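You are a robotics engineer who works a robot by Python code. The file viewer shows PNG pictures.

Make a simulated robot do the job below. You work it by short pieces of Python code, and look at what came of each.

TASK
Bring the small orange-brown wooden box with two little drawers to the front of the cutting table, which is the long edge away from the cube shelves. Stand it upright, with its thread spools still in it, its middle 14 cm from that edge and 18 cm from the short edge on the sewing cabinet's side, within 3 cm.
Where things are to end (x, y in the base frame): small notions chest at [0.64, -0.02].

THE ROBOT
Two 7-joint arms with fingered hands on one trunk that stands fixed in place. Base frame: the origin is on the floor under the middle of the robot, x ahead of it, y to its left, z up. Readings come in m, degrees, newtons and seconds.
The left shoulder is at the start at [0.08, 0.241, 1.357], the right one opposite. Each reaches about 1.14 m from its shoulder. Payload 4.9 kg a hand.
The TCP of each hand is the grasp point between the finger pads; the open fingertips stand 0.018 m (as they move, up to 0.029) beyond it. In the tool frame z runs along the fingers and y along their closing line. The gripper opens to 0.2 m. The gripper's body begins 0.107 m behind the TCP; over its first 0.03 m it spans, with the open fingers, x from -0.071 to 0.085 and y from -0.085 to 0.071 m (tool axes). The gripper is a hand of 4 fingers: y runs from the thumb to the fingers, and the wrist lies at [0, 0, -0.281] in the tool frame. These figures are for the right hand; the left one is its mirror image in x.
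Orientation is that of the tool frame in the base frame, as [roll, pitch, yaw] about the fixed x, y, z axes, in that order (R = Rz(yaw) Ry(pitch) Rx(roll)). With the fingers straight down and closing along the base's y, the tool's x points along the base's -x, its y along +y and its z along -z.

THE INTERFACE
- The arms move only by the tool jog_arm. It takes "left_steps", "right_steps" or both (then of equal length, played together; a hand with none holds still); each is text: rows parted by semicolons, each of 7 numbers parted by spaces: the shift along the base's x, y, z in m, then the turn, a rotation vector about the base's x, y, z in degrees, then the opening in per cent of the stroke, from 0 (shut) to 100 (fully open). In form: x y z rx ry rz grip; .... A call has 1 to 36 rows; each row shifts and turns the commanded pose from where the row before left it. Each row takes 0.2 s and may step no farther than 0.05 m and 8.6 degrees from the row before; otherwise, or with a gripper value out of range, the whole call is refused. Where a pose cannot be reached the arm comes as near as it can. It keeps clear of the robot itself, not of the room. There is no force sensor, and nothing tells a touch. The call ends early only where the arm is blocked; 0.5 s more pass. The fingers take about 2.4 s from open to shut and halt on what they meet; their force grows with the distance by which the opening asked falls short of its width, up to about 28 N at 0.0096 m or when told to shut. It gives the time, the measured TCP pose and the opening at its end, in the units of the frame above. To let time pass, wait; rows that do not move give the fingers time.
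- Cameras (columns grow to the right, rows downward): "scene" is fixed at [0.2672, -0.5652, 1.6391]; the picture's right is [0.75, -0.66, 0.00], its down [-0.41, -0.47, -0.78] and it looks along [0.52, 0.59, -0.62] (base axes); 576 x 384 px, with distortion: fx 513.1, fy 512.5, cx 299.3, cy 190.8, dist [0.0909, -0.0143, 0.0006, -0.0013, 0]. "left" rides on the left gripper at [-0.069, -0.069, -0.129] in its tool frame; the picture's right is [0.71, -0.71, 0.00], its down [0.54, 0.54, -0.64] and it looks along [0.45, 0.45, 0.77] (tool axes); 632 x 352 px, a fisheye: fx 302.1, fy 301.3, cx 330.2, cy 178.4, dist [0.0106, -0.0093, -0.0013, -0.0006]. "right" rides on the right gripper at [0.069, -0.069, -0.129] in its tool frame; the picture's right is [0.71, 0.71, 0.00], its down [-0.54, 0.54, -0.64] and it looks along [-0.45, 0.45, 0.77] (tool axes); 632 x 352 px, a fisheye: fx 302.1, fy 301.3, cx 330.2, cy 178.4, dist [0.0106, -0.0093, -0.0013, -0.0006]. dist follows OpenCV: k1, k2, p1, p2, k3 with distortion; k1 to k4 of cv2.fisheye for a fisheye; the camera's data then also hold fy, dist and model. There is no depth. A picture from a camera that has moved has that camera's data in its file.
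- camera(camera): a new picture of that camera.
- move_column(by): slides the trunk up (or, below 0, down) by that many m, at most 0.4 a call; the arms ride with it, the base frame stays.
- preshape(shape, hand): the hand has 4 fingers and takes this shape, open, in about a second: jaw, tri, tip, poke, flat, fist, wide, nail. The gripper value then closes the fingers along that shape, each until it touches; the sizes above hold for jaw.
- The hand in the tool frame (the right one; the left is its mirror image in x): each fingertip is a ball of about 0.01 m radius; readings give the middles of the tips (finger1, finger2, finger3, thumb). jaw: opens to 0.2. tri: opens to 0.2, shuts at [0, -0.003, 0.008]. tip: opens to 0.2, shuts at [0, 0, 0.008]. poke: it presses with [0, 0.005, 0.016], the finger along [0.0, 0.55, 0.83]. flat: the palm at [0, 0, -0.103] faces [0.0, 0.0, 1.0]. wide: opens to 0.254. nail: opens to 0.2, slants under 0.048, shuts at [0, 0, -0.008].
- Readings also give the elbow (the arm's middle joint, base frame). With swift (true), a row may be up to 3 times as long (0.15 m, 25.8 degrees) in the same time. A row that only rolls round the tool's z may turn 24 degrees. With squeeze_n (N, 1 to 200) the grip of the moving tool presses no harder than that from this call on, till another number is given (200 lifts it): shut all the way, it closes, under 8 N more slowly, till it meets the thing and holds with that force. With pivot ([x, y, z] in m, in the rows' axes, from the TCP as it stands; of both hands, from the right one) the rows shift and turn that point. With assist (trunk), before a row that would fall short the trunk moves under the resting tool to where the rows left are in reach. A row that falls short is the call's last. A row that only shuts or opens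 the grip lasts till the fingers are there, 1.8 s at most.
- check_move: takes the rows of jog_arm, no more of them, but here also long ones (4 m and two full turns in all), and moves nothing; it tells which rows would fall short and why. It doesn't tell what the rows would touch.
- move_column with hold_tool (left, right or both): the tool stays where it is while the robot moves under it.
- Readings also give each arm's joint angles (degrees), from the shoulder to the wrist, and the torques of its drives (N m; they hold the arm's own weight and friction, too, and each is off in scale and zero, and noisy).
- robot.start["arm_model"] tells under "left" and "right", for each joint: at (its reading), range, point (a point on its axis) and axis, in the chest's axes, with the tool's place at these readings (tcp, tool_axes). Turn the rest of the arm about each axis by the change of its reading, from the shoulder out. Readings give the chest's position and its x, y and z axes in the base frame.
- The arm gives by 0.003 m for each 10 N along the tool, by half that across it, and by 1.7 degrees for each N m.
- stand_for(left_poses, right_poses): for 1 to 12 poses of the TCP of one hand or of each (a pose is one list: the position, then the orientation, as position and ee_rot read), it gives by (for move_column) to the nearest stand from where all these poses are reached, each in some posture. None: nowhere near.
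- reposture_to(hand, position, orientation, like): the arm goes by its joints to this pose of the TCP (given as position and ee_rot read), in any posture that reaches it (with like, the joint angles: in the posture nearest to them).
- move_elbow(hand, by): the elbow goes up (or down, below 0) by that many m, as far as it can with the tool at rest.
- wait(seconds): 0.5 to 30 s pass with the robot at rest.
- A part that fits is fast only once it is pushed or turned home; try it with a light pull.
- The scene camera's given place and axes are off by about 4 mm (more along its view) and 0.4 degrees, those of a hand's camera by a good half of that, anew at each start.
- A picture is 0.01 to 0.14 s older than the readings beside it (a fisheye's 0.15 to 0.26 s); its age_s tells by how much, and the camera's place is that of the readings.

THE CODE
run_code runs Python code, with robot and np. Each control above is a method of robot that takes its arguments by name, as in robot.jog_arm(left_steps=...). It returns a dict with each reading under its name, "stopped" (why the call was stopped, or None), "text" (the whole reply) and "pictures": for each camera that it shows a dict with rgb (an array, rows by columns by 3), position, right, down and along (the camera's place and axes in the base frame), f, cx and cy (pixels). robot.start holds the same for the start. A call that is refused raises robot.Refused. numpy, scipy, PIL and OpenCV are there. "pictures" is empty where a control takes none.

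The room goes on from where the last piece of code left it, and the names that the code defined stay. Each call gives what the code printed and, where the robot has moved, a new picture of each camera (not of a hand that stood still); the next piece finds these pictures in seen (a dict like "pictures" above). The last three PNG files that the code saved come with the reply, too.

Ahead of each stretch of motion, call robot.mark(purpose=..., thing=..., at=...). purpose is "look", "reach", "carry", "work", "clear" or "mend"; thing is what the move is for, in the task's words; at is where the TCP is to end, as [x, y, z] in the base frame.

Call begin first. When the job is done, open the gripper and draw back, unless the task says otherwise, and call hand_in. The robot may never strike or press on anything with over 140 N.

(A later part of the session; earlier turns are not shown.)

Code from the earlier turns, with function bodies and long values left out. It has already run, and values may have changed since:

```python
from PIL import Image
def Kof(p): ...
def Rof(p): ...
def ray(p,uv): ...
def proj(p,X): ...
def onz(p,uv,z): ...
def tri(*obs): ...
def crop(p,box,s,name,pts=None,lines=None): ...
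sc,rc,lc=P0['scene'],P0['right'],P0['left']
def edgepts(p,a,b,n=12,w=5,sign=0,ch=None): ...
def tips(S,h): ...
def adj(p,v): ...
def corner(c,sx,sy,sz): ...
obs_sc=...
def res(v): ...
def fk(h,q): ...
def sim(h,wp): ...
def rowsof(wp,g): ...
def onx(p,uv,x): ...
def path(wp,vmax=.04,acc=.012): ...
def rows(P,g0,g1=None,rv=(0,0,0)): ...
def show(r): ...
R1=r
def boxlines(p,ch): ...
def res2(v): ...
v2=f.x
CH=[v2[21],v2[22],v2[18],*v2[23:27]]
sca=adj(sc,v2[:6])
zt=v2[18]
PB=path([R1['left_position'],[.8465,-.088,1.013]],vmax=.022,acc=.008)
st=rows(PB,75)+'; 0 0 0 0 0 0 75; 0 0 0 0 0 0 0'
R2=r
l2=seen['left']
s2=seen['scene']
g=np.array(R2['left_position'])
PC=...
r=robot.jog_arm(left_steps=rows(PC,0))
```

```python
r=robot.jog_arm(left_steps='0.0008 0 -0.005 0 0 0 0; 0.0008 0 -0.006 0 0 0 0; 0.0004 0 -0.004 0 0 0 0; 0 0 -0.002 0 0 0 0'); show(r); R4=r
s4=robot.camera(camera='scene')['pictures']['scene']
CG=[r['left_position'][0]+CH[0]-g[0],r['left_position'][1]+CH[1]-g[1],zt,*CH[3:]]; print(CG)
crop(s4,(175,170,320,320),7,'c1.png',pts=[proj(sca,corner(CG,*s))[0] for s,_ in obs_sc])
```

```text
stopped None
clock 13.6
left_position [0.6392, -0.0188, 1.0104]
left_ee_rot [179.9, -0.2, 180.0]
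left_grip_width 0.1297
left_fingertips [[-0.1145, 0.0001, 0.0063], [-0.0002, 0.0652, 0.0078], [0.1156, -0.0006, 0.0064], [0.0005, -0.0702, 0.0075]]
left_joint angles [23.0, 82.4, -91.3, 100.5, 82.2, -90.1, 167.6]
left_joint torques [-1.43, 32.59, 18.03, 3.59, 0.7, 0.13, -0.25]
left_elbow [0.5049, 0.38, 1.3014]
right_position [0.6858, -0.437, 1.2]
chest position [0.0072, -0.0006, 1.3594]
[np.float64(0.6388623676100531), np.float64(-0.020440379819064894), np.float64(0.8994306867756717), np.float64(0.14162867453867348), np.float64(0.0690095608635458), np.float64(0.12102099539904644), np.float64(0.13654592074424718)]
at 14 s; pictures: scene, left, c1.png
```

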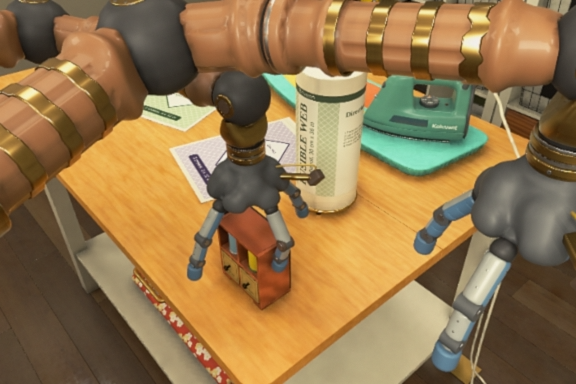

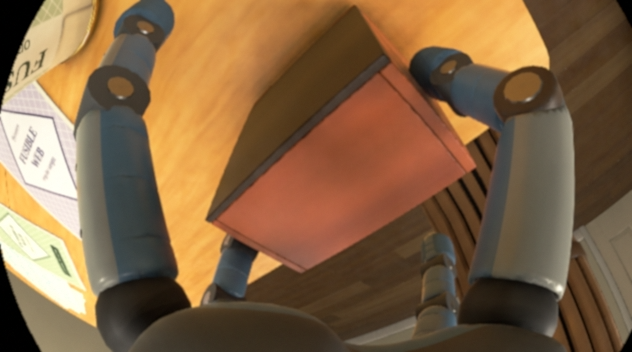

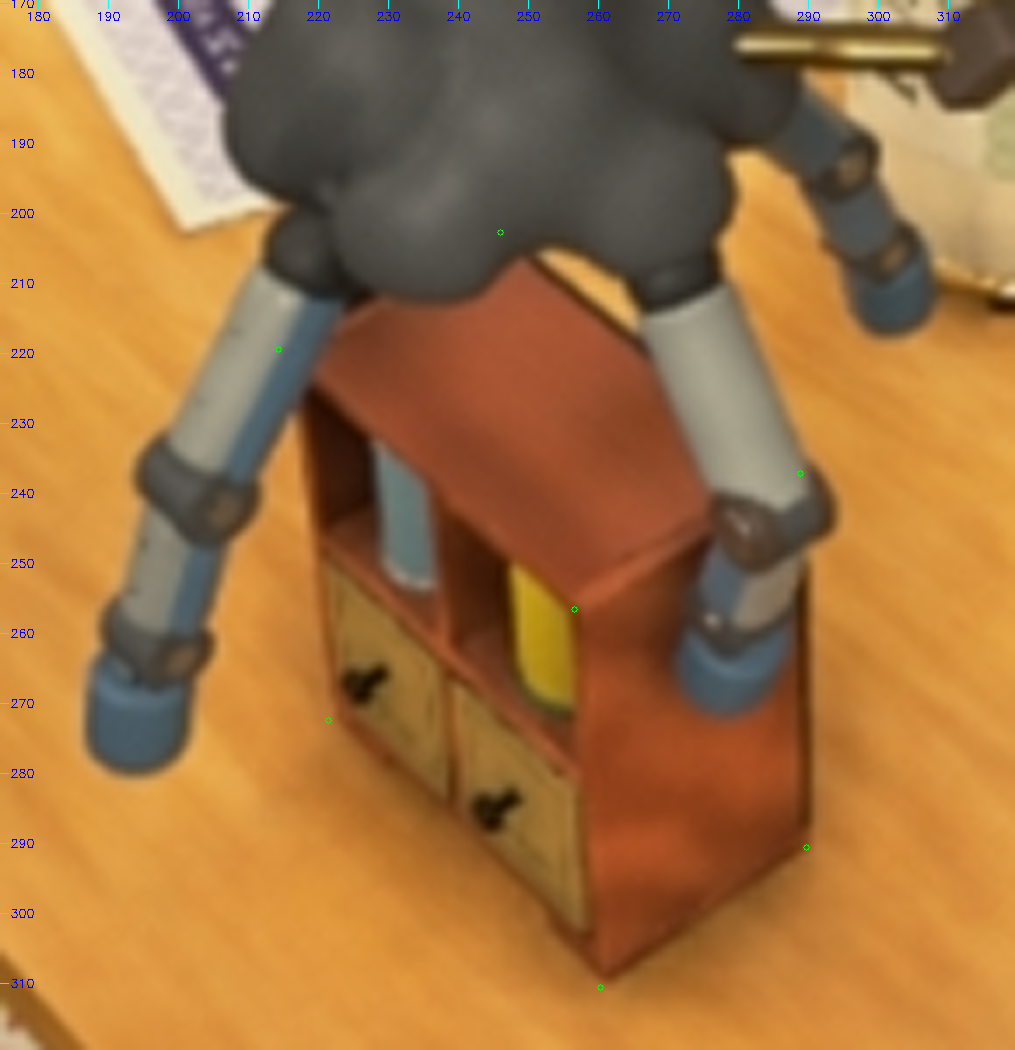

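```python
h=np.array(R4['left_position'])-[0,0,.0015]
PD=path([h,h+[0,0,.055],h+[-.003,.025,.095],[.63,.07,1.15]],vmax=.035,acc=.012)
print(PD.round(3))
st='0 0 0 0 0 0 80; 0 0 0 0 0 0 80'
up=rows(PD,80,100)
c=robot.check_move(left_steps=st+'; '+up); print(c['text'])
if 'every row is in reach' in c['text']:
    r=robot.jog_arm(left_steps='0 0 -0.0015 0 0 0 0')
    robot.mark(purpose='clear',thing='small wooden box with two drawers',at=[.63,.07,1.15])
    r=robot.jog_arm(left_steps=st); show(r)
    ft=r['left_fingertips']
    if ft[1][1]>.08 and ft[3][1]<-.08:
        r=robot.jog_arm(left_steps=up); show(r); R5=r
```

```text
[[ 0.639 -0.019  1.009]
 [ 0.639 -0.019  1.019]
 [ 0.639 -0.019  1.04 ]
 [ 0.639 -0.018  1.07 ]
 [ 0.637 -0.002  1.095]
 [ 0.635  0.019  1.117]
 [ 0.633  0.043  1.135]
 [ 0.631  0.061  1.146]
 [ 0.63   0.07   1.15 ]]
every row is in reach
left fingertips at the last pose, as now bent (base frame): [[0.745, 0.07, 1.144], [0.63, 0.135, 1.142], [0.514, 0.07, 1.144], [0.63, 0.0, 1.142]]
stopped None
clock 15.8
left_position [0.6398, -0.0173, 1.0077]
left_ee_rot [-180.0, -0.1, 180.0]
left_grip_width 0.1609
left_fingertips [[-0.1448, 0.0004, -0.0126], [0.0007, 0.0894, 0.0081], [0.1453, 0.0004, -0.013], [0.0006, -0.09, 0.0081]]
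left_joint angles [23.1, 82.2, -91.5, 100.4, 81.9, -89.9, 167.5]
left_joint torques [-1.81, 33.25, 18.38, 3.34, 0.54, 0.25, -0.33]
left_elbow [0.5046, 0.3764, 1.2994]
right_position [0.6858, -0.4369, 1.1999]
chest position [0.007, -0.0005, 1.3593]
stopped None
clock 17.8
left_position [0.6304, 0.0711, 1.1486]
left_ee_rot [-179.8, 0.0, -180.0]
left_grip_width 0.1994
left_fingertips [[-0.146, -0.0003, -0.0133], [-0.0002, 0.1102, 0.0077], [0.1458, 0.0003, -0.013], [0.0003, -0.1096, 0.0074]]
left_joint angles [33.6, 89.7, -81.3, 108.1, 92.2, -98.2, 164.6]
left_joint torques [-2.58, 31.7, 17.91, 1.15, 0.63, 0.23, -0.27]
left_elbow [0.473, 0.4545, 1.3694]
right_position [0.6853, -0.4358, 1.1986]
chest position [0.0068, 0.0017, 1.3658]
at 18 s; pictures: scene, left
```

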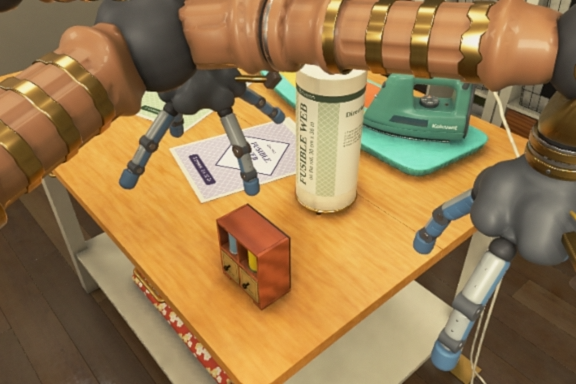

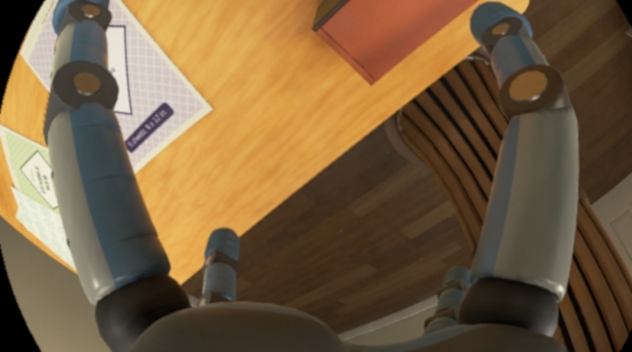

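```python
s5=seen['scene']; l5=seen['left']
crop(s5,(190,190,310,320),8,'c1.png',pts=[proj(sca,corner(CG,*s))[0] for s,_ in obs_sc])
d=np.abs(s5['rgb'].astype(int)-sc['rgb']).sum(2).clip(0,255).astype(np.uint8)
Image.fromarray(d).resize((1152,768)).save('c2.png')
la=adj(l5,v2[12:18]); top=zt+CH[6]
a=onz(la,(372,84.5),top); b=onz(la,(312.5,29),top); print('left top corners',a,b)
mid=(a+b)/2-[0,CH[5]/2,0]; print('middle',mid[:2],'from front edge',mid[0]-v2[19],'from short edge',mid[1]-v2[20])
```

```text
left top corners [0.6056 0.0439 1.036 ] [0.6744 0.0449 1.036 ]
middle [ 0.64   -0.0161] from front edge 0.14256660212557432 from short edge 0.1849561776588582
at 18 s; pictures: c1.png, c2.png
```

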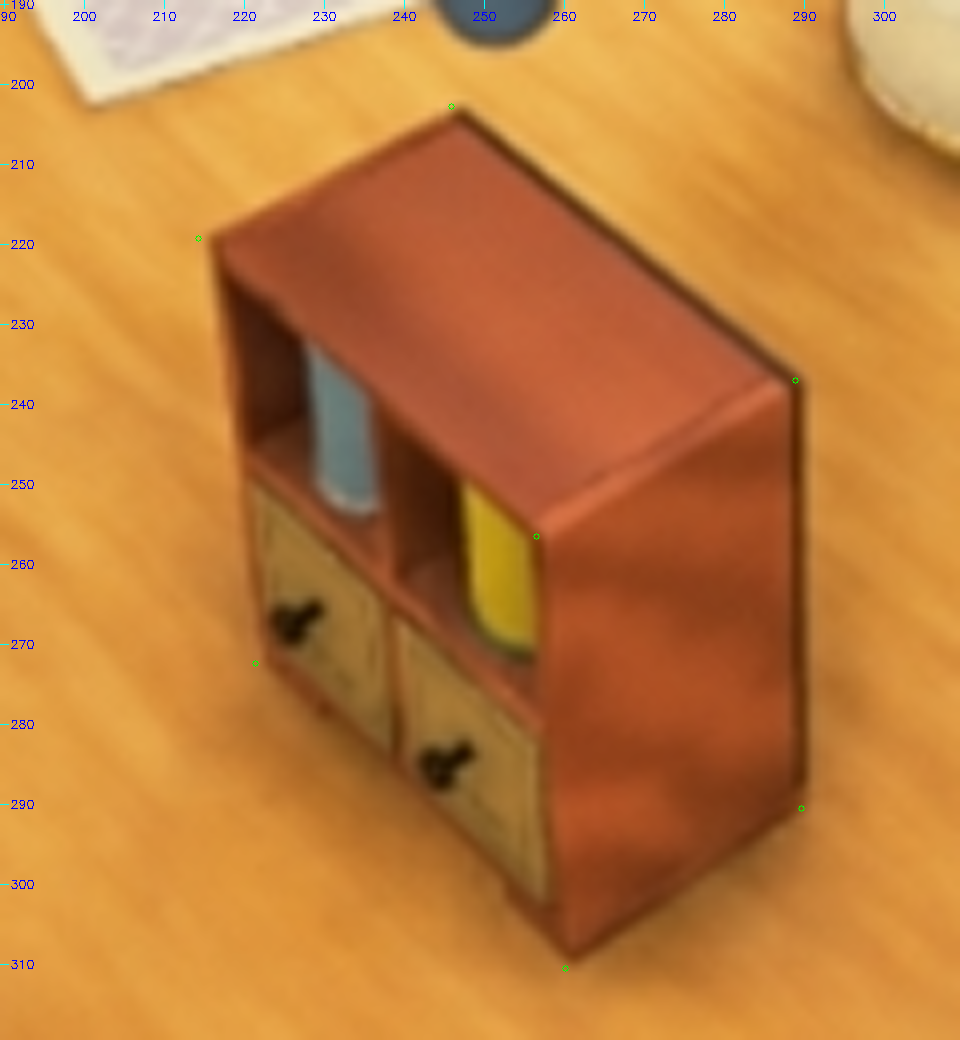

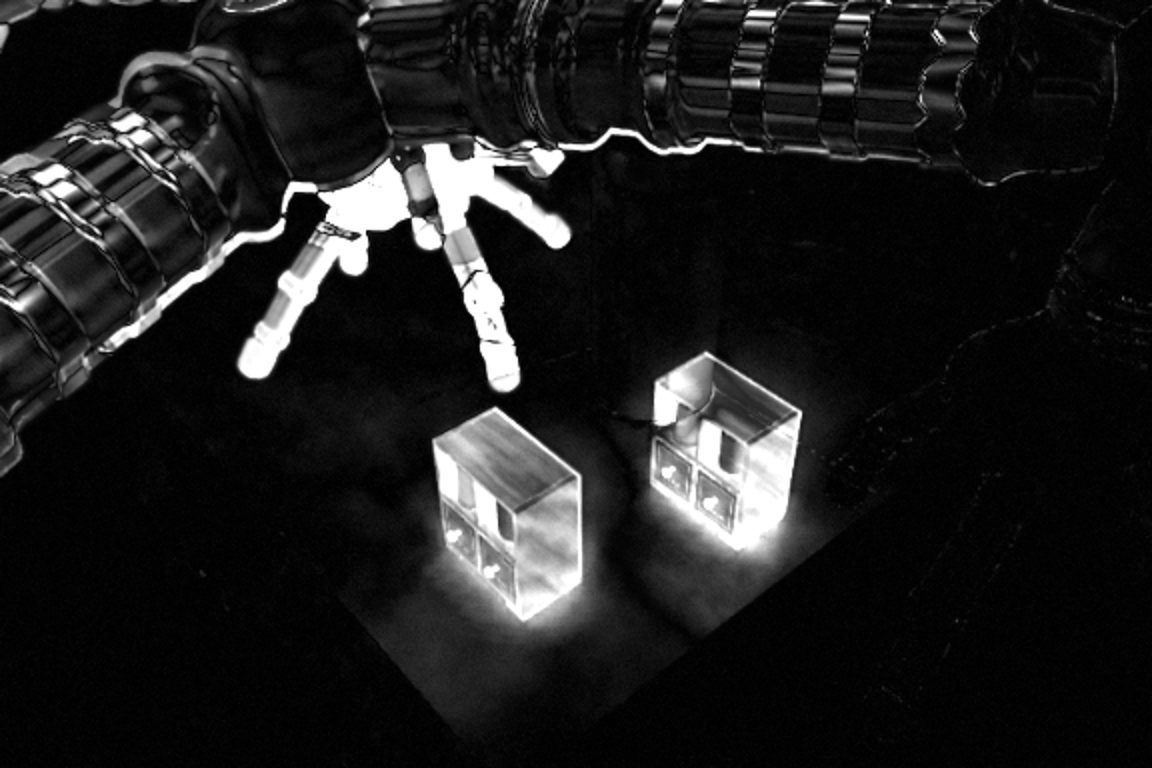

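Request:
hand_in()

```text
Handed in.
```

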